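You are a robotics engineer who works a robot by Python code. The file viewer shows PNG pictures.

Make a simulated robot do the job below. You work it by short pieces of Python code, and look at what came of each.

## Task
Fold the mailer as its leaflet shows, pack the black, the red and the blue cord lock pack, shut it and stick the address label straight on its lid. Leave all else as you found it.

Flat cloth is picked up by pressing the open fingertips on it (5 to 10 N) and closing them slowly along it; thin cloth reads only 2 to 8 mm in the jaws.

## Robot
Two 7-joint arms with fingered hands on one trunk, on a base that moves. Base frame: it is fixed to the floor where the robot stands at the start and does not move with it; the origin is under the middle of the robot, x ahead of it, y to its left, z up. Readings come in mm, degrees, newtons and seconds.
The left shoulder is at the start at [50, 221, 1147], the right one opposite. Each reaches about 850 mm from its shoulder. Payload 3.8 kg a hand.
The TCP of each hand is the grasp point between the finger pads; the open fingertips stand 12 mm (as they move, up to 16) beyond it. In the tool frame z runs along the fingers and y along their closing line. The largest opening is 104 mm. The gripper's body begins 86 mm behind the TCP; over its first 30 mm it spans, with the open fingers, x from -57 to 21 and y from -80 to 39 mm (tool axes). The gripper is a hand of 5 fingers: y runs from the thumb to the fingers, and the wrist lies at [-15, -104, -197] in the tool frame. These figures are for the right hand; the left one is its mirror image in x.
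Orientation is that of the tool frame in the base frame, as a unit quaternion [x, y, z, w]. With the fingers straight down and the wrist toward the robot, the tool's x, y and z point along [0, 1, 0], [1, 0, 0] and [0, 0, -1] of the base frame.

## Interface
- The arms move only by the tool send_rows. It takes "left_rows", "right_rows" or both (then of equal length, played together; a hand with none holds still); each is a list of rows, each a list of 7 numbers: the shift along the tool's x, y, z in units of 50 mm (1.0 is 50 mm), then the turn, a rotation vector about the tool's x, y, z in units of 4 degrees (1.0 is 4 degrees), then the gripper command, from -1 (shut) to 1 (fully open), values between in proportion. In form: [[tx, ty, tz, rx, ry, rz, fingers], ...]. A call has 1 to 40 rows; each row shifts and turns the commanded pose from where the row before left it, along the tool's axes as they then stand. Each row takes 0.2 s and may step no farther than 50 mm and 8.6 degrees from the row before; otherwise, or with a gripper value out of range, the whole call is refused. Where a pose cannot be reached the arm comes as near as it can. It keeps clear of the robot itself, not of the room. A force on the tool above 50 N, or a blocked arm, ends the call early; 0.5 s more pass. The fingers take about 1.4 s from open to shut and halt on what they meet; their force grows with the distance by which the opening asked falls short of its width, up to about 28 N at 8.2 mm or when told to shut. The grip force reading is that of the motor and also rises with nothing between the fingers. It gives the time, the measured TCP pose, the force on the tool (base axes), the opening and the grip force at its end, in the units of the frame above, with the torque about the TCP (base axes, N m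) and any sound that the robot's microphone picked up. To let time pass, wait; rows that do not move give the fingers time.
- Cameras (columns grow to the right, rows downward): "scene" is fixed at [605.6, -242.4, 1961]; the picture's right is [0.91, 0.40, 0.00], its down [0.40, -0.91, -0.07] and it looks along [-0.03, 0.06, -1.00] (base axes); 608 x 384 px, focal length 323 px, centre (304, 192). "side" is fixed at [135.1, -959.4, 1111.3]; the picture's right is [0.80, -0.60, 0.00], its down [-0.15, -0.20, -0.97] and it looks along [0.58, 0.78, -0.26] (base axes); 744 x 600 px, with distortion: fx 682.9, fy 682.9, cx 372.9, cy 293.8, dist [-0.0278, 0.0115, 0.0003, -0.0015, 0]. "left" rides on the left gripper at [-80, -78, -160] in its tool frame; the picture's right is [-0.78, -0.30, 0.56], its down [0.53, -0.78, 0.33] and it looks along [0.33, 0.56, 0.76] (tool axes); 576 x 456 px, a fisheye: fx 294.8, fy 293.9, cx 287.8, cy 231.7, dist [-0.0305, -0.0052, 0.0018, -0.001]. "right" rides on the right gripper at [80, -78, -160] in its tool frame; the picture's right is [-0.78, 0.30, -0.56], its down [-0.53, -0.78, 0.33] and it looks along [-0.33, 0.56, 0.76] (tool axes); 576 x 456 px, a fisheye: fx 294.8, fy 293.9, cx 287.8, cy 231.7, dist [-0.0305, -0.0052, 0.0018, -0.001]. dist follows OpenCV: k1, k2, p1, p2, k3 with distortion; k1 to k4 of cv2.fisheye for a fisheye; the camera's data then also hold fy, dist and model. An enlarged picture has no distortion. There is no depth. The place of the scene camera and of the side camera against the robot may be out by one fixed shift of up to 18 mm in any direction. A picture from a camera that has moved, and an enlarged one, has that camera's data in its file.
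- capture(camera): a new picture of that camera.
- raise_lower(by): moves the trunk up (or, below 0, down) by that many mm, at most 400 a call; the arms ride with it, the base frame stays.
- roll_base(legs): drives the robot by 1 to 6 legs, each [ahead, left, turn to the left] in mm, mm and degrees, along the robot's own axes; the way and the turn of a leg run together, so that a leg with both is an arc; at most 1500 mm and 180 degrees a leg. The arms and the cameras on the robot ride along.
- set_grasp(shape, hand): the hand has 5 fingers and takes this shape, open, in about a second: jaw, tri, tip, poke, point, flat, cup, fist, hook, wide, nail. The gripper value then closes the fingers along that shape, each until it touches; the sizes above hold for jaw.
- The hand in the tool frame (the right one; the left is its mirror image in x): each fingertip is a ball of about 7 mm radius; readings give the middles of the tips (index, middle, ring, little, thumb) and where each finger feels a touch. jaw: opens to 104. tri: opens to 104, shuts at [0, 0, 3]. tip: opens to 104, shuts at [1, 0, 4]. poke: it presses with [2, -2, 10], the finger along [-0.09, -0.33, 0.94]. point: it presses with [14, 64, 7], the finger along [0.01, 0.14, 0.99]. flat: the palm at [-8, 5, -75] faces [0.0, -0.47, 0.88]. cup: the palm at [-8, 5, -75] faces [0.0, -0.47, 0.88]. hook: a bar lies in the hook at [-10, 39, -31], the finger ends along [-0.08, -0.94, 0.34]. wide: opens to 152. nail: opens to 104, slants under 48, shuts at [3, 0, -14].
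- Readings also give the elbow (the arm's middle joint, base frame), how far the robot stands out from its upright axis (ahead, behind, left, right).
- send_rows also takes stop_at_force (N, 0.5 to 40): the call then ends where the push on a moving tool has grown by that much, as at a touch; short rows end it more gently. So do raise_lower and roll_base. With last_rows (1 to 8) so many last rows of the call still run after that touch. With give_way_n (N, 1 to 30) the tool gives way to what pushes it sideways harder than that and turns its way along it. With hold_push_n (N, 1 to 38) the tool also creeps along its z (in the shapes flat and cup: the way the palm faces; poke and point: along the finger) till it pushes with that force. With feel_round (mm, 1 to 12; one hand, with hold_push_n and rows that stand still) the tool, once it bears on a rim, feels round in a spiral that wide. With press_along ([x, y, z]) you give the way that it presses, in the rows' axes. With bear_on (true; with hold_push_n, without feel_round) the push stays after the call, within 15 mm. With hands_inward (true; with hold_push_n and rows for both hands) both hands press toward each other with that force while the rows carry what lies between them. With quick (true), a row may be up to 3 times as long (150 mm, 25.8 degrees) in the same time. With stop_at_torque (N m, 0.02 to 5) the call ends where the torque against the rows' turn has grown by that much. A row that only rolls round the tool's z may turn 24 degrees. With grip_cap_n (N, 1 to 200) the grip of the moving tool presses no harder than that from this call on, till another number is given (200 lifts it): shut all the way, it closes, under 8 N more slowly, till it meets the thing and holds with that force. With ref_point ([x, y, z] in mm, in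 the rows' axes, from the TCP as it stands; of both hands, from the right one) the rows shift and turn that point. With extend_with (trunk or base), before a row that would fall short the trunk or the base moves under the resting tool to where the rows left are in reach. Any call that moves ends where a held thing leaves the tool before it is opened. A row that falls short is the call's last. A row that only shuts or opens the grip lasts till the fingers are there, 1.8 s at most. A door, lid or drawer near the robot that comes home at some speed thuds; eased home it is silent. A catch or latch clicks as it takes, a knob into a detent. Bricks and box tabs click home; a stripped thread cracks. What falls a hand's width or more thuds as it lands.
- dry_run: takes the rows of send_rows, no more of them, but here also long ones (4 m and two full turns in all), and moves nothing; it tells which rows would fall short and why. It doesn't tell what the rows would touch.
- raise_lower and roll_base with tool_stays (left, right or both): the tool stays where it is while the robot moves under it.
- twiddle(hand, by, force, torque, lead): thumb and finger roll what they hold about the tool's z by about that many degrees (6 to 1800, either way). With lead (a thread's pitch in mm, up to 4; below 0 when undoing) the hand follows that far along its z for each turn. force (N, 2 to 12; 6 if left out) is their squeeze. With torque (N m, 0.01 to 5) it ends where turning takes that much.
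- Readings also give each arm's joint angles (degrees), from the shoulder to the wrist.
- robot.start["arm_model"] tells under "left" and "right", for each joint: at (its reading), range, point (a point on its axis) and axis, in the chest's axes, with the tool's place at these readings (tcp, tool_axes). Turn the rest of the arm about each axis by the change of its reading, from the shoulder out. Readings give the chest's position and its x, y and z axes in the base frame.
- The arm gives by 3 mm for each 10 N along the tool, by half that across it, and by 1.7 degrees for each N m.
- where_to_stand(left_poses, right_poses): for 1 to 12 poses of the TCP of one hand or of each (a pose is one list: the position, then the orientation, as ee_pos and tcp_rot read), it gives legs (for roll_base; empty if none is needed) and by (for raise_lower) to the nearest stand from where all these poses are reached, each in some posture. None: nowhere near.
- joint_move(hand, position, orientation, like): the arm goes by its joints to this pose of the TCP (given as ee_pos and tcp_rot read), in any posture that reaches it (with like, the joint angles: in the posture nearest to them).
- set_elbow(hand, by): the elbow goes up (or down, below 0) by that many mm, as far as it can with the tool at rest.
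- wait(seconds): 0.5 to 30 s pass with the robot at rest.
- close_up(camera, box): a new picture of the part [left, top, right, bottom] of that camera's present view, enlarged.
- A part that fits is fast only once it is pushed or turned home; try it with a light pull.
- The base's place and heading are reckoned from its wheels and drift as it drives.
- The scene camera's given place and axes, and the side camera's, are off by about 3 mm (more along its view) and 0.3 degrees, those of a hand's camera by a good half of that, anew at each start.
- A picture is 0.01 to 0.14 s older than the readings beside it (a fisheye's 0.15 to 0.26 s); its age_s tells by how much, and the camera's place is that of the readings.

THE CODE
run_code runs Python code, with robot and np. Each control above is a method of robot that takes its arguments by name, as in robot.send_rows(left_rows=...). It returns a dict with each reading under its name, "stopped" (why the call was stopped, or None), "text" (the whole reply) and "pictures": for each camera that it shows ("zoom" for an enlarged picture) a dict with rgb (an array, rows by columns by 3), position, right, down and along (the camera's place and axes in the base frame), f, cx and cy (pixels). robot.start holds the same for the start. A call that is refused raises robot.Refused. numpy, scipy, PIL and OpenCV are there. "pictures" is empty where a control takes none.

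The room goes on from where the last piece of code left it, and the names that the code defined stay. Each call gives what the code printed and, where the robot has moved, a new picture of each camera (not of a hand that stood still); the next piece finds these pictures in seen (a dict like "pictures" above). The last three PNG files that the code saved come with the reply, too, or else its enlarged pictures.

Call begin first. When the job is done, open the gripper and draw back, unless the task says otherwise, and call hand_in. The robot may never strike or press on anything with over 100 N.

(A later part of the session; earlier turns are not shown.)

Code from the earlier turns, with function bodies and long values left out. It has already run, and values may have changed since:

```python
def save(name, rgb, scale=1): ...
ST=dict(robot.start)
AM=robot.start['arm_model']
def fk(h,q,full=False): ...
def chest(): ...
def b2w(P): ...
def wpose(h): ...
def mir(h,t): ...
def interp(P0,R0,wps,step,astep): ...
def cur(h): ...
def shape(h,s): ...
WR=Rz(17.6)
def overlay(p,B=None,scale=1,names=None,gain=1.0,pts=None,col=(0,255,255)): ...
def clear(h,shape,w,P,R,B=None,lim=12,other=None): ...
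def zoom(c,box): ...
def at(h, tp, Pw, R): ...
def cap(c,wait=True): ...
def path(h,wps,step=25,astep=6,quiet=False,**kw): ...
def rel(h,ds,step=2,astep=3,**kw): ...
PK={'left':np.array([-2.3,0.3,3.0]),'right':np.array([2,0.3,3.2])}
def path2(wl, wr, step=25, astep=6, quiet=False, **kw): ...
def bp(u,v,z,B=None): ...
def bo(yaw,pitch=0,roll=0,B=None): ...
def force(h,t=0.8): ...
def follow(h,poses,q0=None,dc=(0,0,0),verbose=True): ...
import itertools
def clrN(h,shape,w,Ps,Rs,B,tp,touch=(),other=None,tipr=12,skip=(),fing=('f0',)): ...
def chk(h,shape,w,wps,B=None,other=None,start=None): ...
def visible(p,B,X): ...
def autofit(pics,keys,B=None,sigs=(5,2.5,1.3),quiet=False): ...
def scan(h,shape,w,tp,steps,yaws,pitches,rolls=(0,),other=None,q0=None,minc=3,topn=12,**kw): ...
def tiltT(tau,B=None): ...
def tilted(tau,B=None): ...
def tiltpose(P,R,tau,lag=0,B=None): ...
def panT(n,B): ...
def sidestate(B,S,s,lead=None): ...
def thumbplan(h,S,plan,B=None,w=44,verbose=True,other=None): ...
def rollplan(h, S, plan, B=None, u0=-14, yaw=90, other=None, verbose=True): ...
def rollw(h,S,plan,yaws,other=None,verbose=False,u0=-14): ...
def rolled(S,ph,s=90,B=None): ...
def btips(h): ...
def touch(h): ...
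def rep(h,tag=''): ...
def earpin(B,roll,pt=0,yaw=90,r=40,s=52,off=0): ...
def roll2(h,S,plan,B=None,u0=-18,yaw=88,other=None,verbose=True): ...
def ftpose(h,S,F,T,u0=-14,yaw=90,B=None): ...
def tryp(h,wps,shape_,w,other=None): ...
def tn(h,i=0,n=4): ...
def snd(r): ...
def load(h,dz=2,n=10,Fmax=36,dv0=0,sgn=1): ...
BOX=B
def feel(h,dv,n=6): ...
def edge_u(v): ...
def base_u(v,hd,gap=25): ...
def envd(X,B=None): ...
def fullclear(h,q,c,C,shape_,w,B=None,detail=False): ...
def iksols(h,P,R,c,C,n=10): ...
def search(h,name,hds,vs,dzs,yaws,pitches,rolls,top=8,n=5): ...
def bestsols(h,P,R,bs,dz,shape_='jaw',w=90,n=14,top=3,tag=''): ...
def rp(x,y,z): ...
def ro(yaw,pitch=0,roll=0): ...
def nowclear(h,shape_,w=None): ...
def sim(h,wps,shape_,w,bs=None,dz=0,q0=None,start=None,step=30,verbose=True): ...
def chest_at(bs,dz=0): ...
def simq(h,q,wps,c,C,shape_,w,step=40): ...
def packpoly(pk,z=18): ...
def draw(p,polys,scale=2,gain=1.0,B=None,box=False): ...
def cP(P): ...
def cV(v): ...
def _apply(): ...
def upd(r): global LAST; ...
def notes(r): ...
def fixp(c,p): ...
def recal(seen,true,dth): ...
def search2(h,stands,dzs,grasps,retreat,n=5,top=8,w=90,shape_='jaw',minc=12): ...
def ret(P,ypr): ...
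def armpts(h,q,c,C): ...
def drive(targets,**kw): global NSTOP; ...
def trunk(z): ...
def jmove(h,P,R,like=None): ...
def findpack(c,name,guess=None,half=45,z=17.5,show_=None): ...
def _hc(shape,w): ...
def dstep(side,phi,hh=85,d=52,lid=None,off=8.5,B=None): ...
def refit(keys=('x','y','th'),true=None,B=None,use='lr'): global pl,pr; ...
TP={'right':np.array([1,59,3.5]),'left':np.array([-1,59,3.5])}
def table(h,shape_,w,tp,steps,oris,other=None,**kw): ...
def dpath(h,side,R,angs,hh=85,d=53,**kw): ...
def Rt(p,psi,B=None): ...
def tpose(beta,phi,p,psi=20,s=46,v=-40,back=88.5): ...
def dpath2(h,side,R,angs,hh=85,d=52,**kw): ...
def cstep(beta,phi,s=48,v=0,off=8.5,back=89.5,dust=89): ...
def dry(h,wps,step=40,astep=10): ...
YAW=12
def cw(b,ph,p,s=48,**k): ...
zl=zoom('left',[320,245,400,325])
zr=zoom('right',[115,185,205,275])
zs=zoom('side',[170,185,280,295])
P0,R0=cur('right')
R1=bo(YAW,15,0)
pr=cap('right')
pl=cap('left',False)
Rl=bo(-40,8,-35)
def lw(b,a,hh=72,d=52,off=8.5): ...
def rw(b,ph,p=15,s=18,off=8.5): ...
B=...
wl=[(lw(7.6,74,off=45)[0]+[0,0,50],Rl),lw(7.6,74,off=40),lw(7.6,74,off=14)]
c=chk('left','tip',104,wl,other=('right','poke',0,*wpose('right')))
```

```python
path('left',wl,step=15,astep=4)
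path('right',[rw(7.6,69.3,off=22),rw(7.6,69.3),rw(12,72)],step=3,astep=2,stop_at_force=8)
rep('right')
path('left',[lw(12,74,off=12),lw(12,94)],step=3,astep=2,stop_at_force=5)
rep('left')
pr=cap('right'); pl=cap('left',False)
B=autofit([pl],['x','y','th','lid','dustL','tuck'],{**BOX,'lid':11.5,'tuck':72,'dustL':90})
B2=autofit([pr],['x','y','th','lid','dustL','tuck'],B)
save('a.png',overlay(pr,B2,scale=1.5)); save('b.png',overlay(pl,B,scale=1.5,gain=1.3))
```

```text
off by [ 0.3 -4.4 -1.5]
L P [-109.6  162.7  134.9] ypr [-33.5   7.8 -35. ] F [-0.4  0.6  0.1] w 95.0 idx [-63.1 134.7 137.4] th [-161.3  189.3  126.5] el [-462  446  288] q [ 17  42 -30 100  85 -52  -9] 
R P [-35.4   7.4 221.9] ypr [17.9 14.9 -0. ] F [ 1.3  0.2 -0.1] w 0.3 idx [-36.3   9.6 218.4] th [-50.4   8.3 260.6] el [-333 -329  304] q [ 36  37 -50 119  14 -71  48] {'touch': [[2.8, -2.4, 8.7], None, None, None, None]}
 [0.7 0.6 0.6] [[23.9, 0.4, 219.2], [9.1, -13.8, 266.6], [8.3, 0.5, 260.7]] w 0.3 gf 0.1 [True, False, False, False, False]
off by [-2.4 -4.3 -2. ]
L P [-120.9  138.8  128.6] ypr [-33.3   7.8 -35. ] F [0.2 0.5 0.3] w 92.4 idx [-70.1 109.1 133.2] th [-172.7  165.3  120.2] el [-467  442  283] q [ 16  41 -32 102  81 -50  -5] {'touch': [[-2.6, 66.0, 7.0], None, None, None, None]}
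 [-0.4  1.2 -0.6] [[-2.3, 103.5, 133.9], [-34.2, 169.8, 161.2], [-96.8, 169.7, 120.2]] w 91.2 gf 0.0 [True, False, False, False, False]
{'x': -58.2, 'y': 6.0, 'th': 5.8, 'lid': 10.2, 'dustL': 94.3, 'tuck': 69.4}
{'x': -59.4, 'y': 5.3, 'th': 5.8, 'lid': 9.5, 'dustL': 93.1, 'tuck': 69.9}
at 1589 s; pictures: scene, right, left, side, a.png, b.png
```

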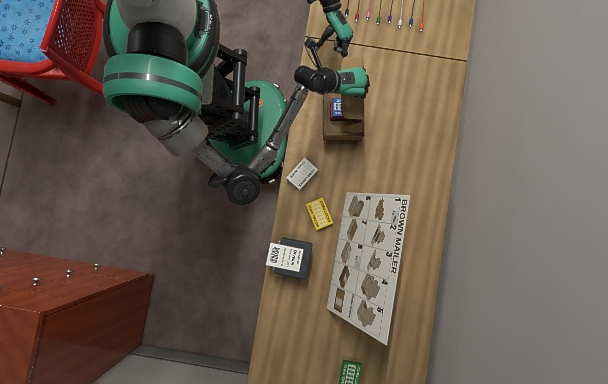

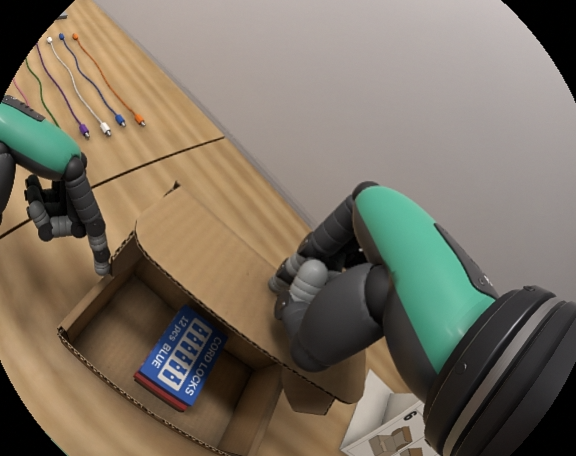

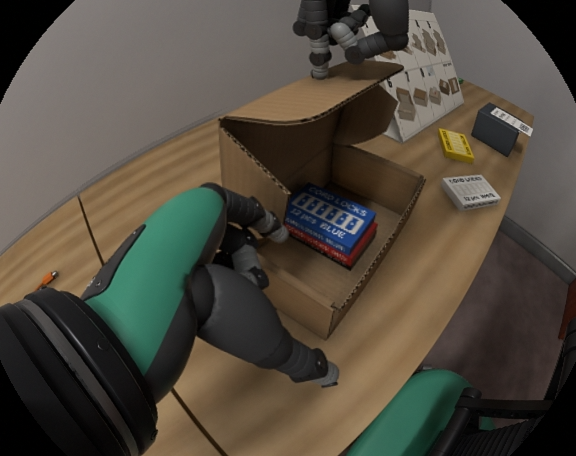

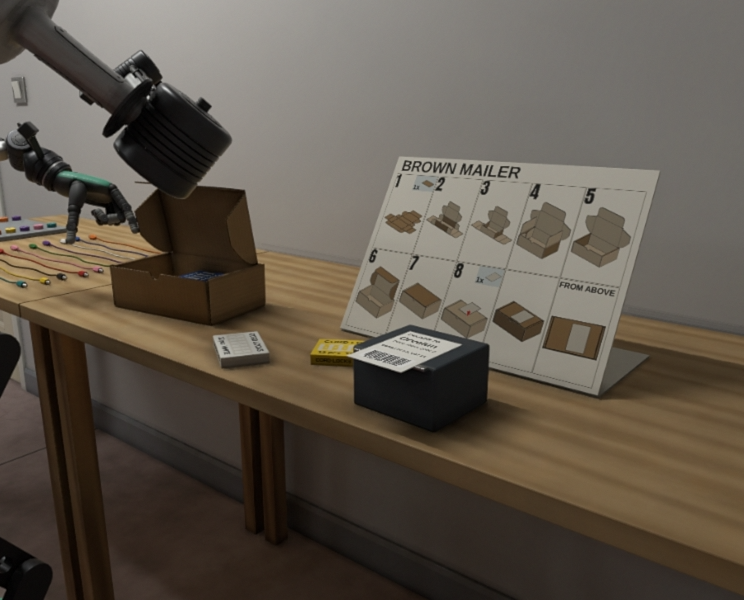

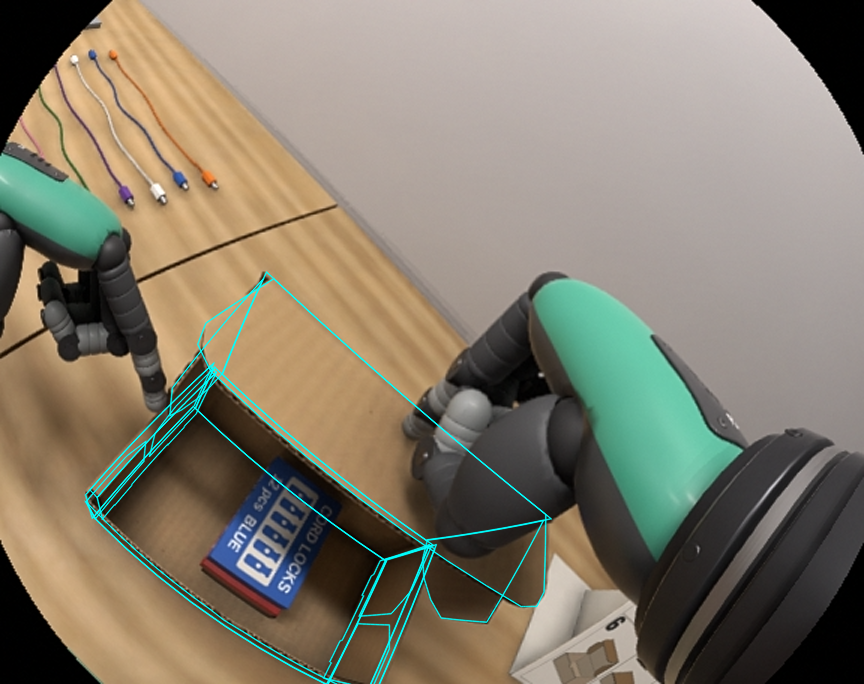

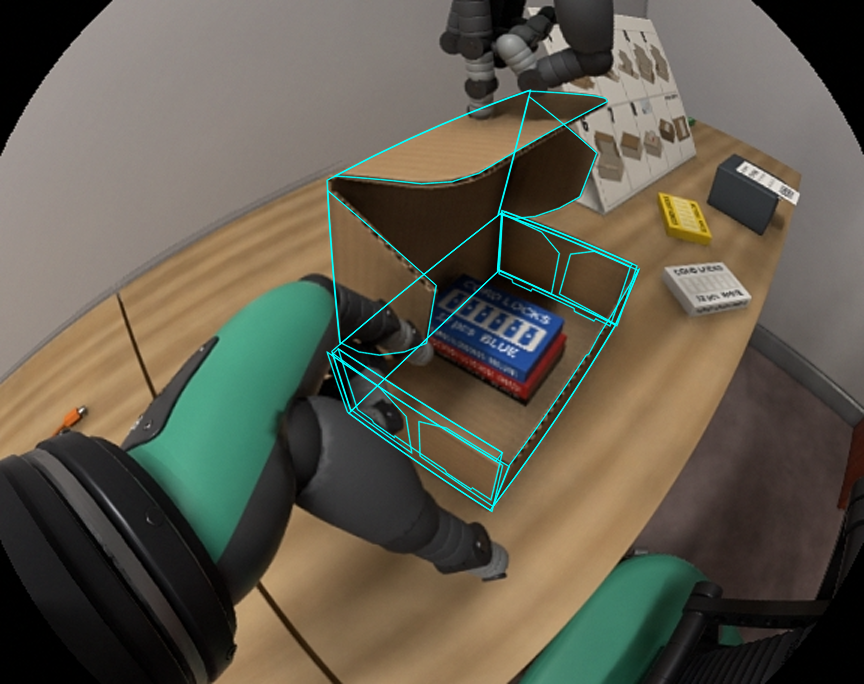

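```python
bs=[(16,73),(20,74),(24,75),(28,75)]
path2([lw(b-2,92,d=48) for b,_ in bs],[rw(b,p,15+(b-12)*0.4) for b,p in bs],step=3,astep=2,stop_at_force=7)
rep('right'); rep('left')
pr=cap('right'); pl=cap('left',False)
B=autofit([pl],['x','y','th','lid','dustL','dustR','tuck'],{**BOX,'lid':24,'tuck':76,'dustL':90,'dustR':87})
B2=autofit([pr],['x','y','th','lid','dustL','tuck'],B)
save('a.png',overlay(pr,B2,scale=1.5)); save('b.png',overlay(pl,B,scale=1.5,gain=1.3))
zs=zoom('side',[170,185,280,295]); save('c.png',np.clip(zs['rgb']*1.8,0,255),1.0)
```

```text
L P [-128.9  140.3  113.5] ypr [-33.5   7.8 -35. ] F [ 0.8  0.5 -0.9] w 91.1 idx [-85.6 114.3 116.5] th [-180.6  167.   105.1] el [-472  439  280] q [ 14  41 -32 102  81 -49  -7] {'touch': [[-2.5, 55.7, 10.7], None, None, None, None]}
R P [-74.8   3.8 201.1] ypr [18.  21.2  0.2] F [ 0.1 -0.1  3.5] w 0.3 idx [-69.6   7.  199. ] th [-93.7   3.2 238.1] el [-372 -357  293] q [ 26  42 -52 127   0 -65  55] {'touch': [[4.6, 7.7, 10.9], None, None, None, None]}
 [0.6 0.  2.6] [[-12.1, 1.8, 198.6], [-35.0, -14.0, 243.2], [-35.2, 0.5, 237.7]] w 0.3 gf 0.1 [True, False, False, False, False]
 [-1.1  1.  -0.1] [[-15.9, 109.8, 116.6], [-42.2, 172.1, 146.2], [-104.8, 172.2, 105.2]] w 91.1 gf 0.1 [True, False, False, False, False]
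{'x': -58.8, 'y': 8.7, 'th': 6.0, 'lid': 26.5, 'dustL': 95.4, 'dustR': 86.7, 'tuck': 74.1}
{'x': -58.2, 'y': 5.8, 'th': 5.9, 'lid': 25.6, 'dustL': 92.9, 'tuck': 74.3}
at 1600 s; pictures: scene, right, left, side, a.png, b.png, c.png
```

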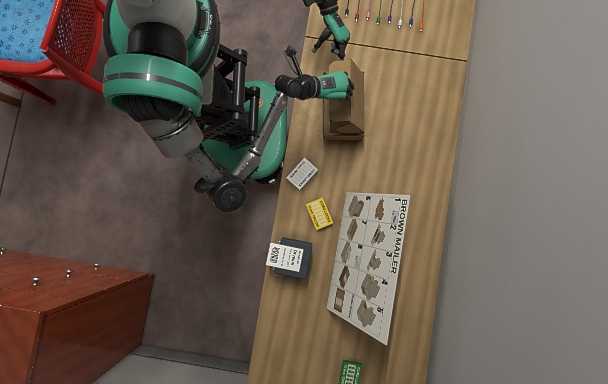

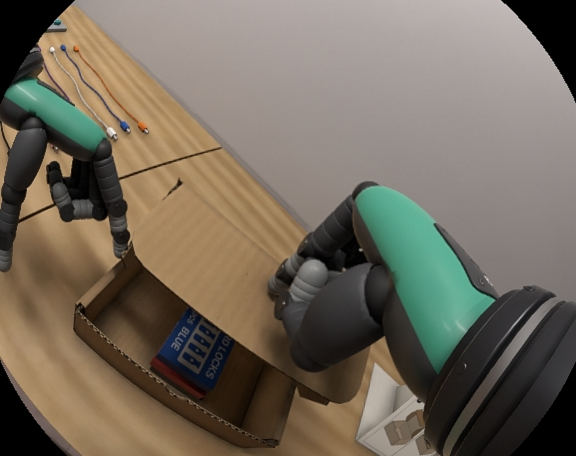

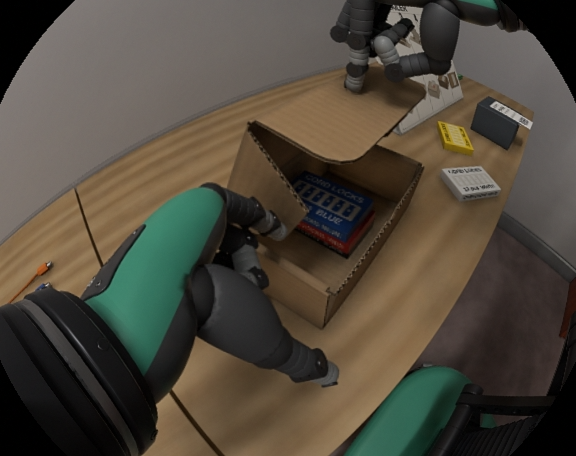

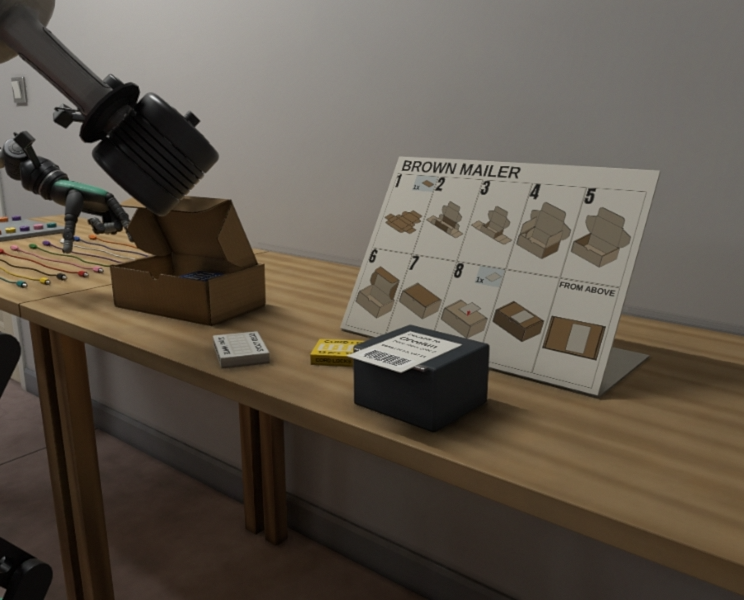

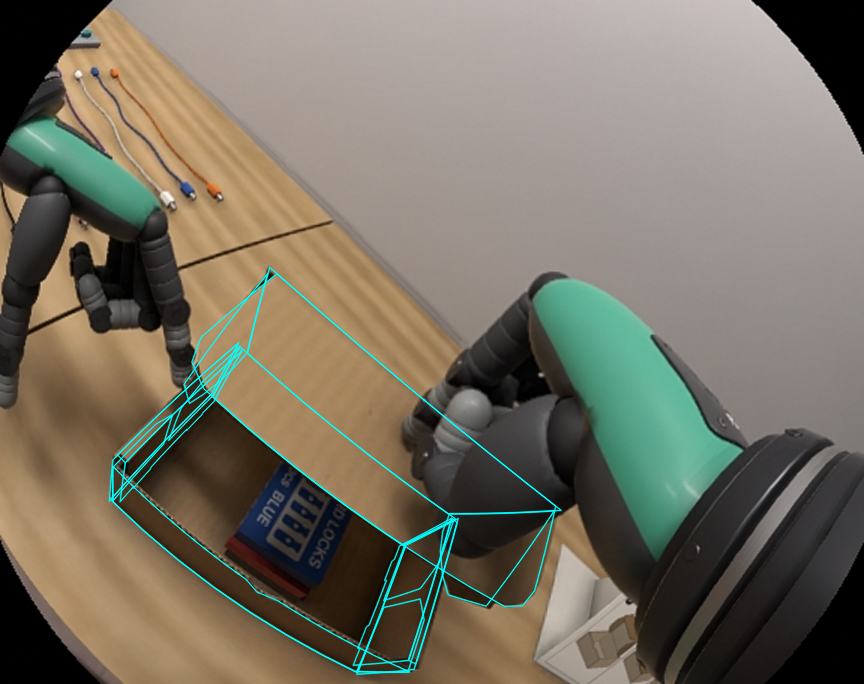

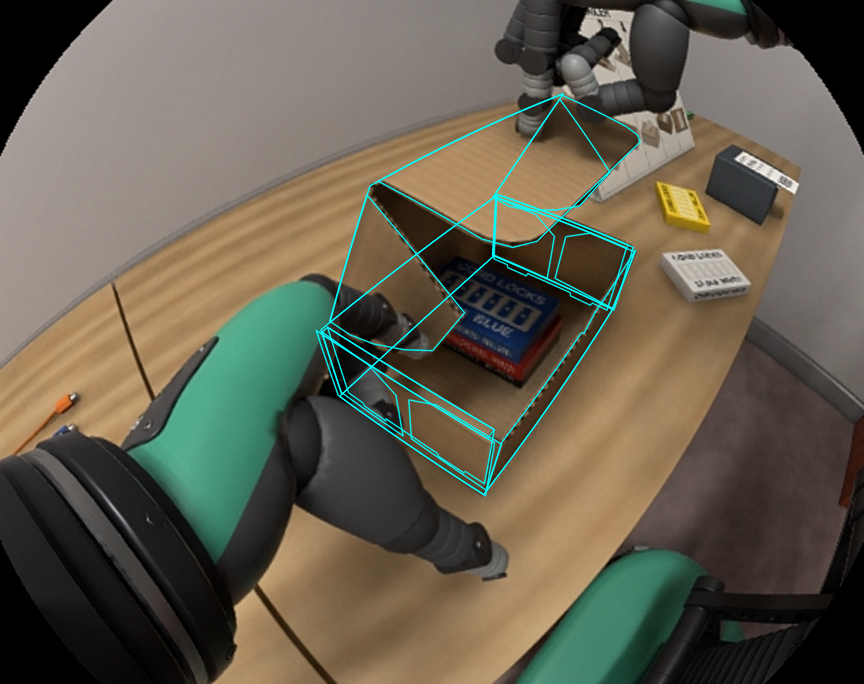

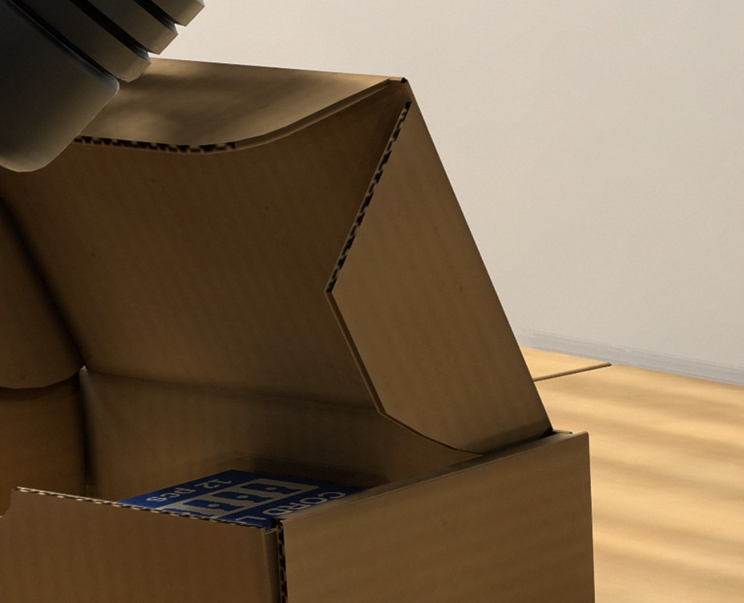

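```python
bs=[(32,76),(35,76)]
path2([lw(b-2,91,d=48) for b,_ in bs],[rw(b,p,15+(b-12)*0.5) for b,p in bs],step=3,astep=2,stop_at_force=7,quiet=True)
P0,R0=cur('left')
path2([(P0+[0,20,10],R0),(P0+[10,50,60],R0)],[rw(38,77,29),rw(40,77,30)],step=8,astep=2)
rep('right')
pr=cap('right'); pl=cap('left',False)
B=autofit([pl],['x','y','th','lid','dustL','tuck'],{**BOX,'lid':38,'tuck':77,'dustL':89,'dustR':88})
B2=autofit([pr],['x','y','th','lid','dustL','tuck'],B)
save('a.png',overlay(pr,B2,scale=1.5)); save('b.png',overlay(pl,B,scale=1.5,gain=1.3))
zs=zoom('side',[170,185,280,295]); save('c.png',np.clip(zs['rgb']*1.8,0,255),1.0)
```

```text
L P [-123.7  192.5  164.5] ypr [-33.5   7.8 -35. ] F [-0.8  0.6 -0.4] w 99.2 idx [-72.8 163.8 169.2] th [-175.3  219.2  156.1] el [-478  469  304] q [ 14  48 -25 105  90 -54  -8] 
R P [-97.7  -0.9 181.5] ypr [18.  30.1 -0. ] F [-1.   0.2  2.9] w 0.3 idx [-93.3   1.9 180.2] th [-121.8   -2.9  215.2] el [-411 -368  289] q [ 16  45 -54 129 -20 -57  65] {'touch': [[4.4, 7.2, 10.6], None, None, None, None]}
 [0.1 0.2 2.4] [[-35.0, -1.2, 180.1], [-64.5, -17.7, 220.2], [-63.9, -3.0, 215.1]] w 0.3 gf 0.0 [True, False, False, False, False]
{'x': -58.6, 'y': 8.2, 'th': 6.1, 'lid': 36.2, 'dustL': 88.0, 'tuck': 75.9}
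{'x': -59.1, 'y': 5.6, 'th': 6.0, 'lid': 35.7, 'dustL': 87.9, 'tuck': 76.9}
at 1608 s; pictures: scene, right, left, side, a.png, b.png, c.png
```

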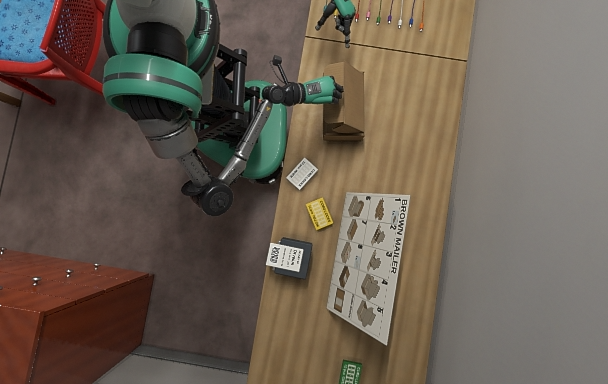

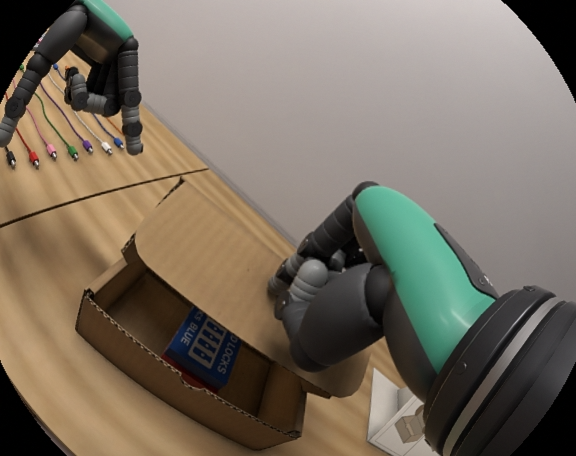

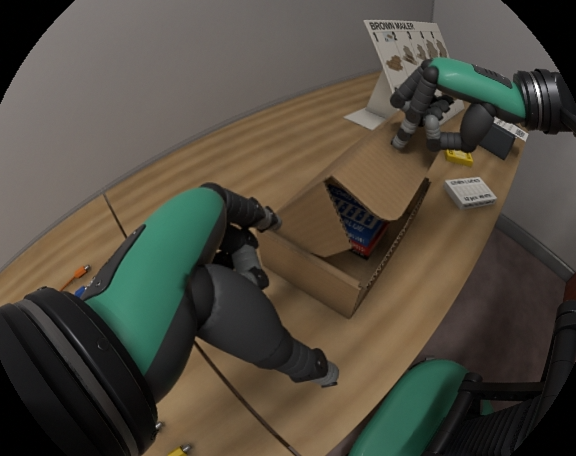

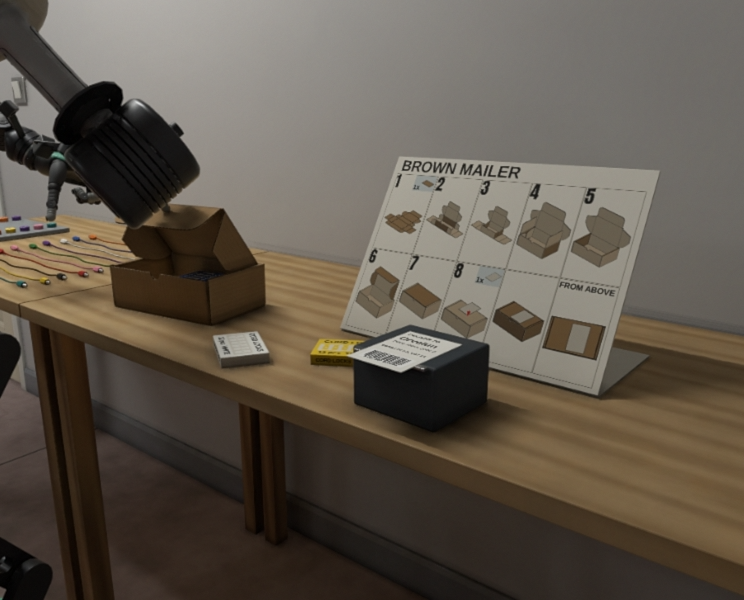

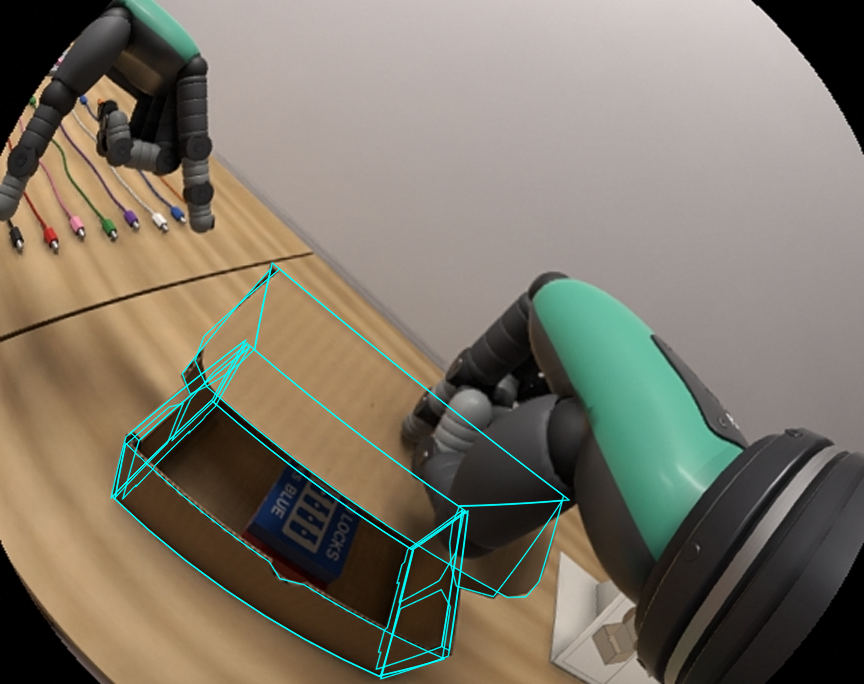

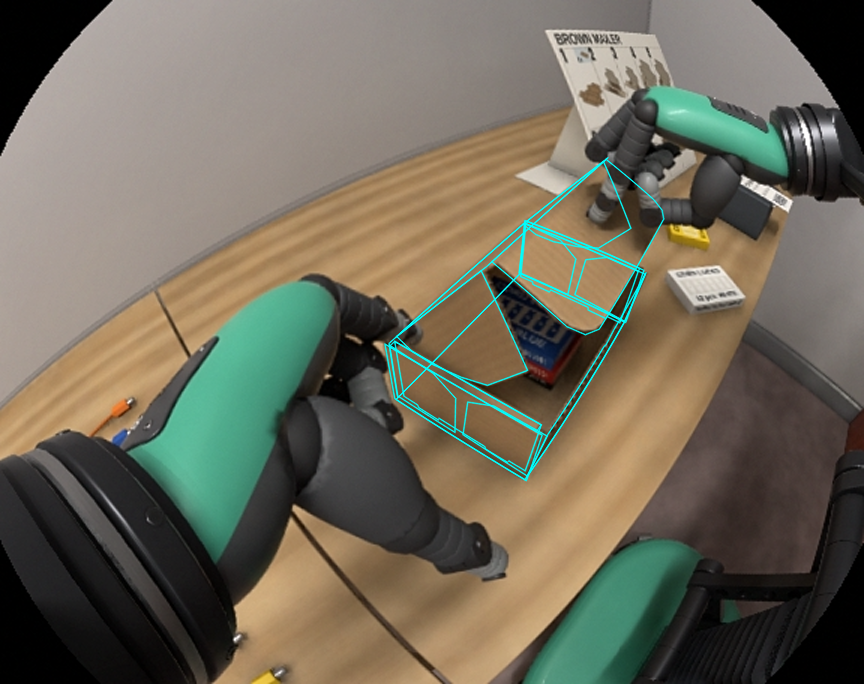

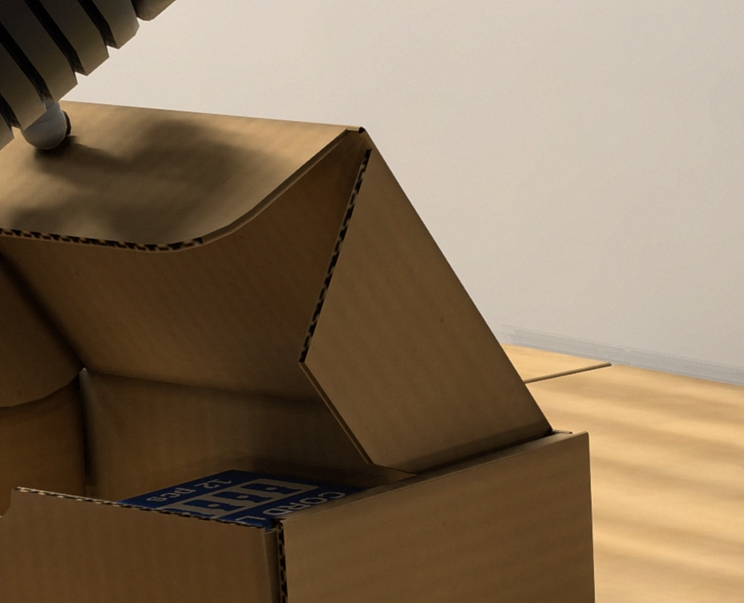

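```python
BOX.update(x=-58.8,y=7.0,th=6.0,back=90.5,lid=36,tuck=76.3,dustL=88,dustR=88)
oth=('right','poke',0,*wpose('right'))
for v in (10,30):
    print(v); scan('left','poke',0,PK['left'],[(bp(77.5,v,60),BOX,('back',))],[-90,-75,-60,-45],[0,10,20,30],[-45,-30,-15,0],other=oth,topn=8)
```

```text
10
[-75.   0. -45.] clr 15.8 lid:f0 step 0 ikerr 97.0 margin 5 [ 62  -8 -48   7  92 -83 -57] elz 290
[-90.  20. -45.] clr 14.6 lid:f0 step 0 ikerr 106.2 margin 3 [ 61  -7 -40   5  95 -87 -69] elz 284
[-90.  10. -45.] clr 14.4 lid:f0 step 0 ikerr 116.6 margin 3 [ 63  -8 -46   5  92 -90 -66] elz 288
[-75.   0. -30.] clr 14.3 lid:f0 step 0 ikerr 63.9 margin 19 [ 58  -4 -49  22  85 -75 -56] elz 291
[-75.  10. -45.] clr 14.2 back:t step 0 ikerr 86.7 margin 20 [ 54  -2 -41  22  92 -80 -53] elz 284
[-90.   0. -45.] clr 14.2 lid:f0 step 0 ikerr 129.0 margin 20 [ 59  -3 -50  22  86 -93 -56] elz 292
[-60.   0. -45.] clr 13.0 back:t step 0 ikerr 68.7 margin 20 [ 55  -2 -41  22  88 -75 -44] elz 285
[-90.  30. -45.] clr 12.6 back:t step 0 ikerr 91.7 margin 6 [ 57  -5 -33   8  99 -84 -71] elz 276
30
[-75.   0. -45.] clr 15.8 lid:f0 step 0 ikerr 95.9 margin 22 [ 57   0 -48  24  91 -85 -50] elz 290
[-90.  20. -45.] clr 14.6 lid:f0 step 0 ikerr 104.2 margin 20 [ 54   1 -40  22  95 -88 -62] elz 284
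[-90.  10. -45.] clr 14.4 lid:f0 step 0 ikerr 114.0 margin 20 [ 57   0 -47  22  92 -91 -59] elz 288
[-75.   0. -30.] clr 14.3 lid:f0 step 0 ikerr 57.2 margin 3 [ 65  -9 -48   5  88 -76 -65] elz 290
[-75.  10. -45.] clr 14.2 back:t step 0 ikerr 82.6 margin 20 [ 54   0 -39  22  91 -82 -54] elz 285
[-90.   0. -45.] clr 14.2 lid:f0 step 0 ikerr 124.1 margin 20 [ 60  -1 -53  22  89 -94 -57] elz 293
[-60.   0. -45.] clr 13.0 back:t step 0 ikerr 63.1 margin 3 [ 62  -6 -41   5  92 -76 -53] elz 287
[-90.  30. -45.] clr 12.6 back:t step 0 ikerr 93.7 margin 23 [ 50   2 -33  25  99 -84 -63] elz 280
at 1608 s; pictures: none, as the robot has not moved
```

```python
def scan2(h,shape_,w,tp,Q,B,tch,yaws,pitches,rolls,other=None,minc=5,topn=6,maxtry=60):
    cand=np.array(list(itertools.product(yaws,pitches,rolls)),float); Rs=np.array([bo(*c) for c in cand])
    Ps=np.array(Q)-Rs@np.array(tp); c,who=clrN(h,shape_,w,Ps,Rs,B,tp,tch,other)
    cc,C=chest(); cc=b2w(cc); C=WR.T@C; lo,hi=np.array(AM[h]['range']).T
    q0=np.array(ST[h+'_joint angles'],float); sh=C@fk(h,q0,True)[2][1]+cc
    wrist=Ps+Rs@mir(h,np.array([-15,-104,-197.])); dist=np.linalg.norm(wrist-sh,axis=1); k=0; n=0
    for i in np.argsort(-c):
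        if c[i]<minc or k>=topn or n>maxtry: break
        if dist[i]>LMAX: continue
        n+=1
        res=follow(h,[(p,r) for p,r,_ in interp(*cur(h),[(Ps[i],Rs[i])],60,15)],verbose=False); q,ep=res[-1][:2]
        if ep>1: continue
        print(cand[i],'clr',round(c[i],1),who[i],'mg',round(np.minimum(q-lo,hi-q).min()),q.round().astype(int),'el',res[-1][3].round(),'d',round(dist[i])); k+=1
pts=fk('left',np.array([0,0,0,5,0,0,0.]),True)[2]; LMAX=np.linalg.norm(pts[5]-pts[1])-15; print(LMAX, np.round(pts))
for v in (25,50):
    for s_,w,tp in(('poke',0,PK['left']),('point',0,(-14,62,1.5)),('tip',104,TP['left'])):
        print(v,s_); scan2('left',s_,w,tp,bp(77.5,v,60),BOX,('back',),[-90,-75,-60,-45,-30,-15],[-15,0,15,30,45],[-45,-30,-15,0],other=oth,topn=4)
```

```text
607.0028402139992 [[  40.  152.    0.]
 [  40.  221.    0.]
 [  40.  221.  -87.]
 [  69.  221. -292.]
 [  49.  221. -399.]
 [  69.  221. -621.]
 [  73.  221. -676.]]
25 poke
[-30. -15. -15.] clr 8.0 lid:t mg 28 [ 55   5 -59  46  60 -58   5] el [-288.  271.  336.] d 594
[-60.   0. -15.] clr 5.8 lid:t mg 27 [ 54   4 -52  40  77 -57 -40] el [-291.  271.  331.] d 603
[-15. -15. -15.] clr 5.1 lid:t mg 31 [ 51   8 -59  56  48 -58  27] el [-301.  288.  320.] d 576
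25 point
[-60. -15. -15.] clr 5.9 lid:t mg 30 [ 59   7 -58  41  74 -70 -34] el [-280.  287.  351.] d 602
25 tip
[-75.   0. -15.] clr 6.2 lid:f0 mg 31 [ 55   8 -51  38  83 -69 -59] el [-290.  291.  336.] d 606
50 poke
[-30. -15. -15.] clr 8.0 lid:t mg 32 [ 54   9 -58  50  60 -60   4] el [-294.  292.  330.] d 587
[-75. -15.   0.] clr 6.1 lid:t mg 25 [ 60   2 -64  41  67 -64 -43] el [-276.  259.  354.] d 602
[-60.   0. -15.] clr 5.8 lid:t mg 31 [ 52   8 -51  44  77 -59 -40] el [-297.  290.  325.] d 597
[-45.   0. -30.] clr 5.7 lid:t mg 31 [ 49   8 -44  40  82 -58 -31] el [-304.  291.  317.] d 603
50 point
[-60. -15. -15.] clr 5.9 lid:t mg 34 [ 57  11 -58  45  75 -71 -35] el [-286.  306.  347.] d 597
[-90. -15.   0.] clr 5.6 lid:f0 mg 30 [ 62   7 -63  40  75 -71 -65] el [-273.  286.  364.] d 603
50 tip
[-60. -15. -15.] clr 7.2 lid:f0 mg 36 [ 56  13 -58  50  74 -71 -31] el [-290.  313.  342.] d 588
[-75.   0. -15.] clr 6.2 lid:f0 mg 34 [ 53  11 -50  40  83 -70 -59] el [-295.  307.  333.] d 603
at 1608 s; pictures: none, as the robot has not moved
```

```python
P0,R0=cur('left')
path2([(P0+[10,20,30],R0),(P0+[20,30,70],R0)],[rw(43,77,32),rw(46,78,34)],step=8,astep=2,quiet=True)
shape('left','poke'); rep('right')
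pr=cap('right'); pl=cap('left',False)
B=autofit([pl,pr],['x','y','th','lid','tuck'],{**BOX,'lid':42,'tuck':78})
BOX.update({k:B[k] for k in('lid','tuck')})
Rl=bo(-32,-12,-16); oth=('right','poke',0,*wpose('right'))
wl=[(at('left',PK['left'],bp(100,120,200),Rl),Rl),(at('left',PK['left'],bp(95,25,120),Rl),Rl),(at('left',PK['left'],bp(86,22,62),Rl),Rl)]
chk('left','poke',0,wl,other=oth); sim('left',wl,'poke',0); dry('left',wl)
print(clear('left','poke',0,at('left',PK['left'],bp(77,22,62),Rl),Rl,lim=25,other=oth))
save('a.png',overlay(pr,B,scale=1.5)); save('b.png',overlay(pl,B,scale=1.5,gain=1.3))
```

```text
[-0.8  0.6  2.4] [[-45.6, 1.3, 165.7], [-75.8, -16.1, 204.7], [-74.9, -1.4, 200.0]] w 0.3 gf 0.0 [True, False, False, False, False]
{'x': -58.8, 'y': 6.0, 'th': 5.8, 'lid': 42.5, 'tuck': 79.0}
clear [(90.2, 'lid:f0'), (41.8, 'lid:f0'), (13.6, 'back:f0')]
[ 30. 139. 202.] (89.0, 'box:f0') err 0.0 mg 43 [ 63  25 -58  68  72 -71   6] el [-290.  372.  381.]
[ 35.  44. 122.] (41.3, 'box:f0') err 0.0 mg 33 [ 63  10 -66  52  70 -59   7] el [-273.  297.  366.]
[26. 40. 64.] (13.1, 'box:f0') err 0.0 mg 29 [ 59   6 -67  45  69 -53   2] el [-281.  278.  347.]
11 every row is in reach
left fingertips at the last pose, as now bent (base frame): [[632.0, 201.0, 841.0], [644.0, 223.0, 886.0], [646.0, 241.0, 890.0], [648.0, 254.0, 893.0], [640.0, 207.0, 884.0]]
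{'back': ('f0', 5), 'lid': ('t', 9)}
at 1613 s; pictures: scene, right, left, side, a.png, b.png
```

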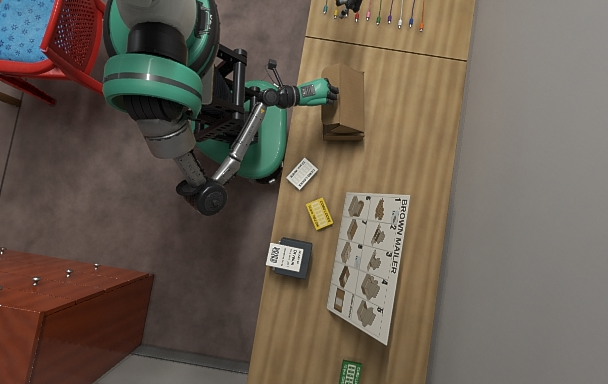

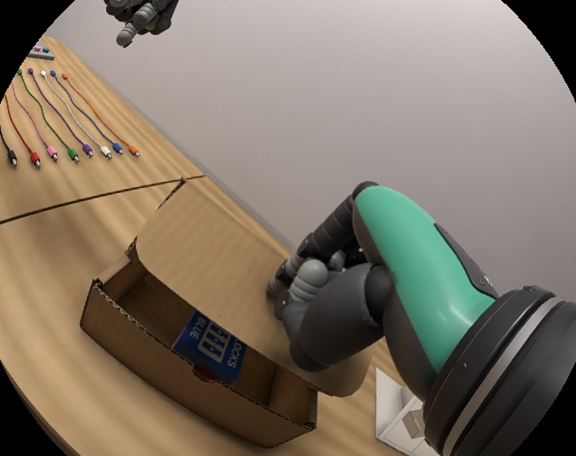

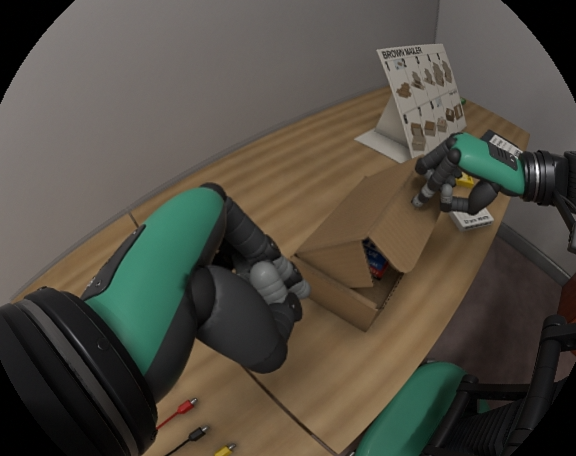

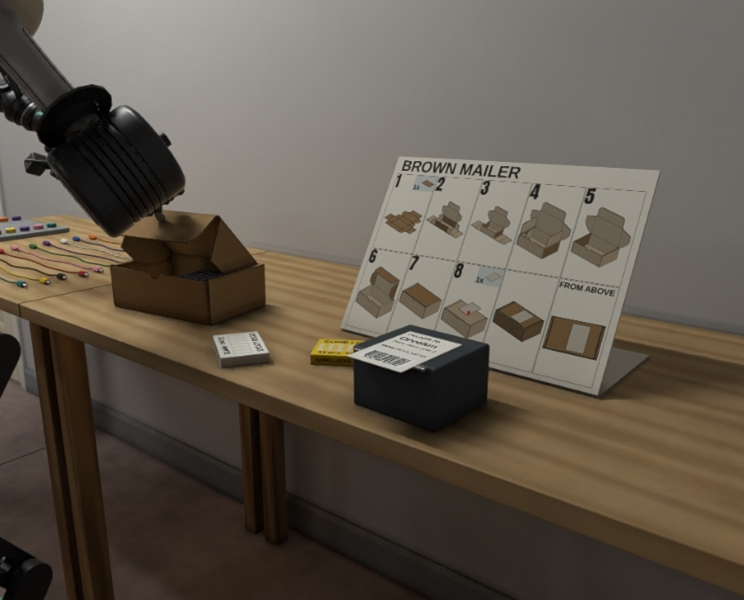

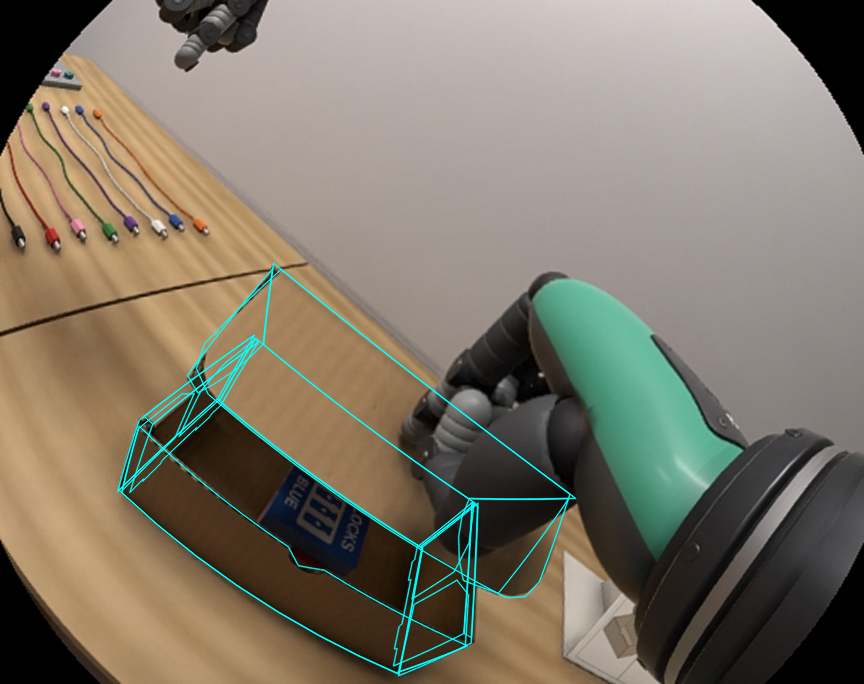

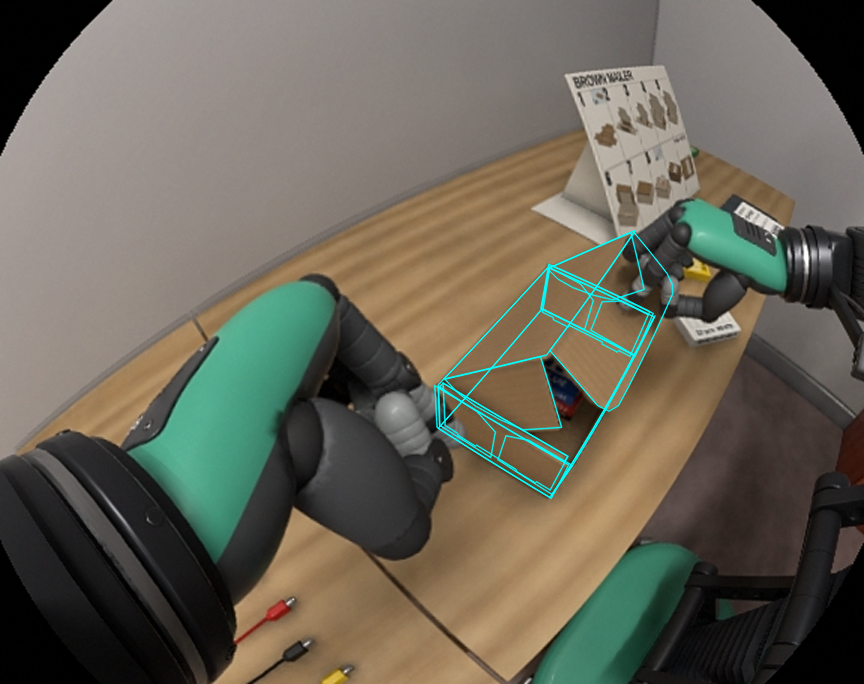

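```python
wl=[(at('left',PK['left'],bp(100,120,200),Rl),Rl),(at('left',PK['left'],bp(95,15,120),Rl),Rl),(at('left',PK['left'],bp(88,12,62),Rl),Rl)]
path('left',wl,step=20,astep=5)
t=btips('left')[0]; print(t)
d=bp(78,12,62)-bp(*t); rel('left',d,step=3)
rep('left'); rep('right')
pr=cap('right'); pl=cap('left',False)
B=autofit([pl],['x','y','th','lid','tuck','back'],BOX); B2=autofit([pr],['x','y','th','lid','tuck','front'],BOX)
save('a.png',overlay(pr,B2,scale=1.5)); save('b.png',overlay(pl,B,scale=1.5,gain=1.3))
```

```text
L P [30.  28.2 65.5] ypr [-25.6 -12.2 -16.1] F [ 0.1 -0.3  0.3] w 0.0 idx [27.4 26.9 63.3] th [ 38.   31.  107.3] el [-289  251  338] q [ 55   0 -53  41  57 -57  -1] 
[87.8 10.8 63.3]
L P [21.  29.8 62.2] ypr [-25.5 -12.1 -16. ] F [ 2.8 -0.   1.9] w 0.0 idx [18.3 27.2 60.2] th [ 28.8  32.6 104. ] el [-289  268  332] q [ 54   3 -56  46  58 -56   2] {'touch': [[-5.0, -4.3, 5.1], None, None, None, None]}
 [ 0.9 -0.5  0.7] [[79.8, 10.4, 58.7], [96.7, 29.0, 104.7], [88.8, 15.6, 104.1]] w 0.0 gf 0.0 [True, False, False, False, False]
 [-1.3 -0.2  2.2] [[-45.9, 1.0, 165.8], [-75.9, -16.2, 204.9], [-75.0, -1.5, 200.2]] w 0.3 gf 0.0 [True, False, False, False, False]
{'x': -57.5, 'y': 8.0, 'th': 6.1, 'lid': 43.7, 'tuck': 79.0, 'back': 89.3}
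{'x': -56.7, 'y': 5.6, 'th': 6.1, 'lid': 41.7, 'tuck': 78.8, 'front': 85.6}
at 1620 s; pictures: scene, left, side, a.png, b.png
```

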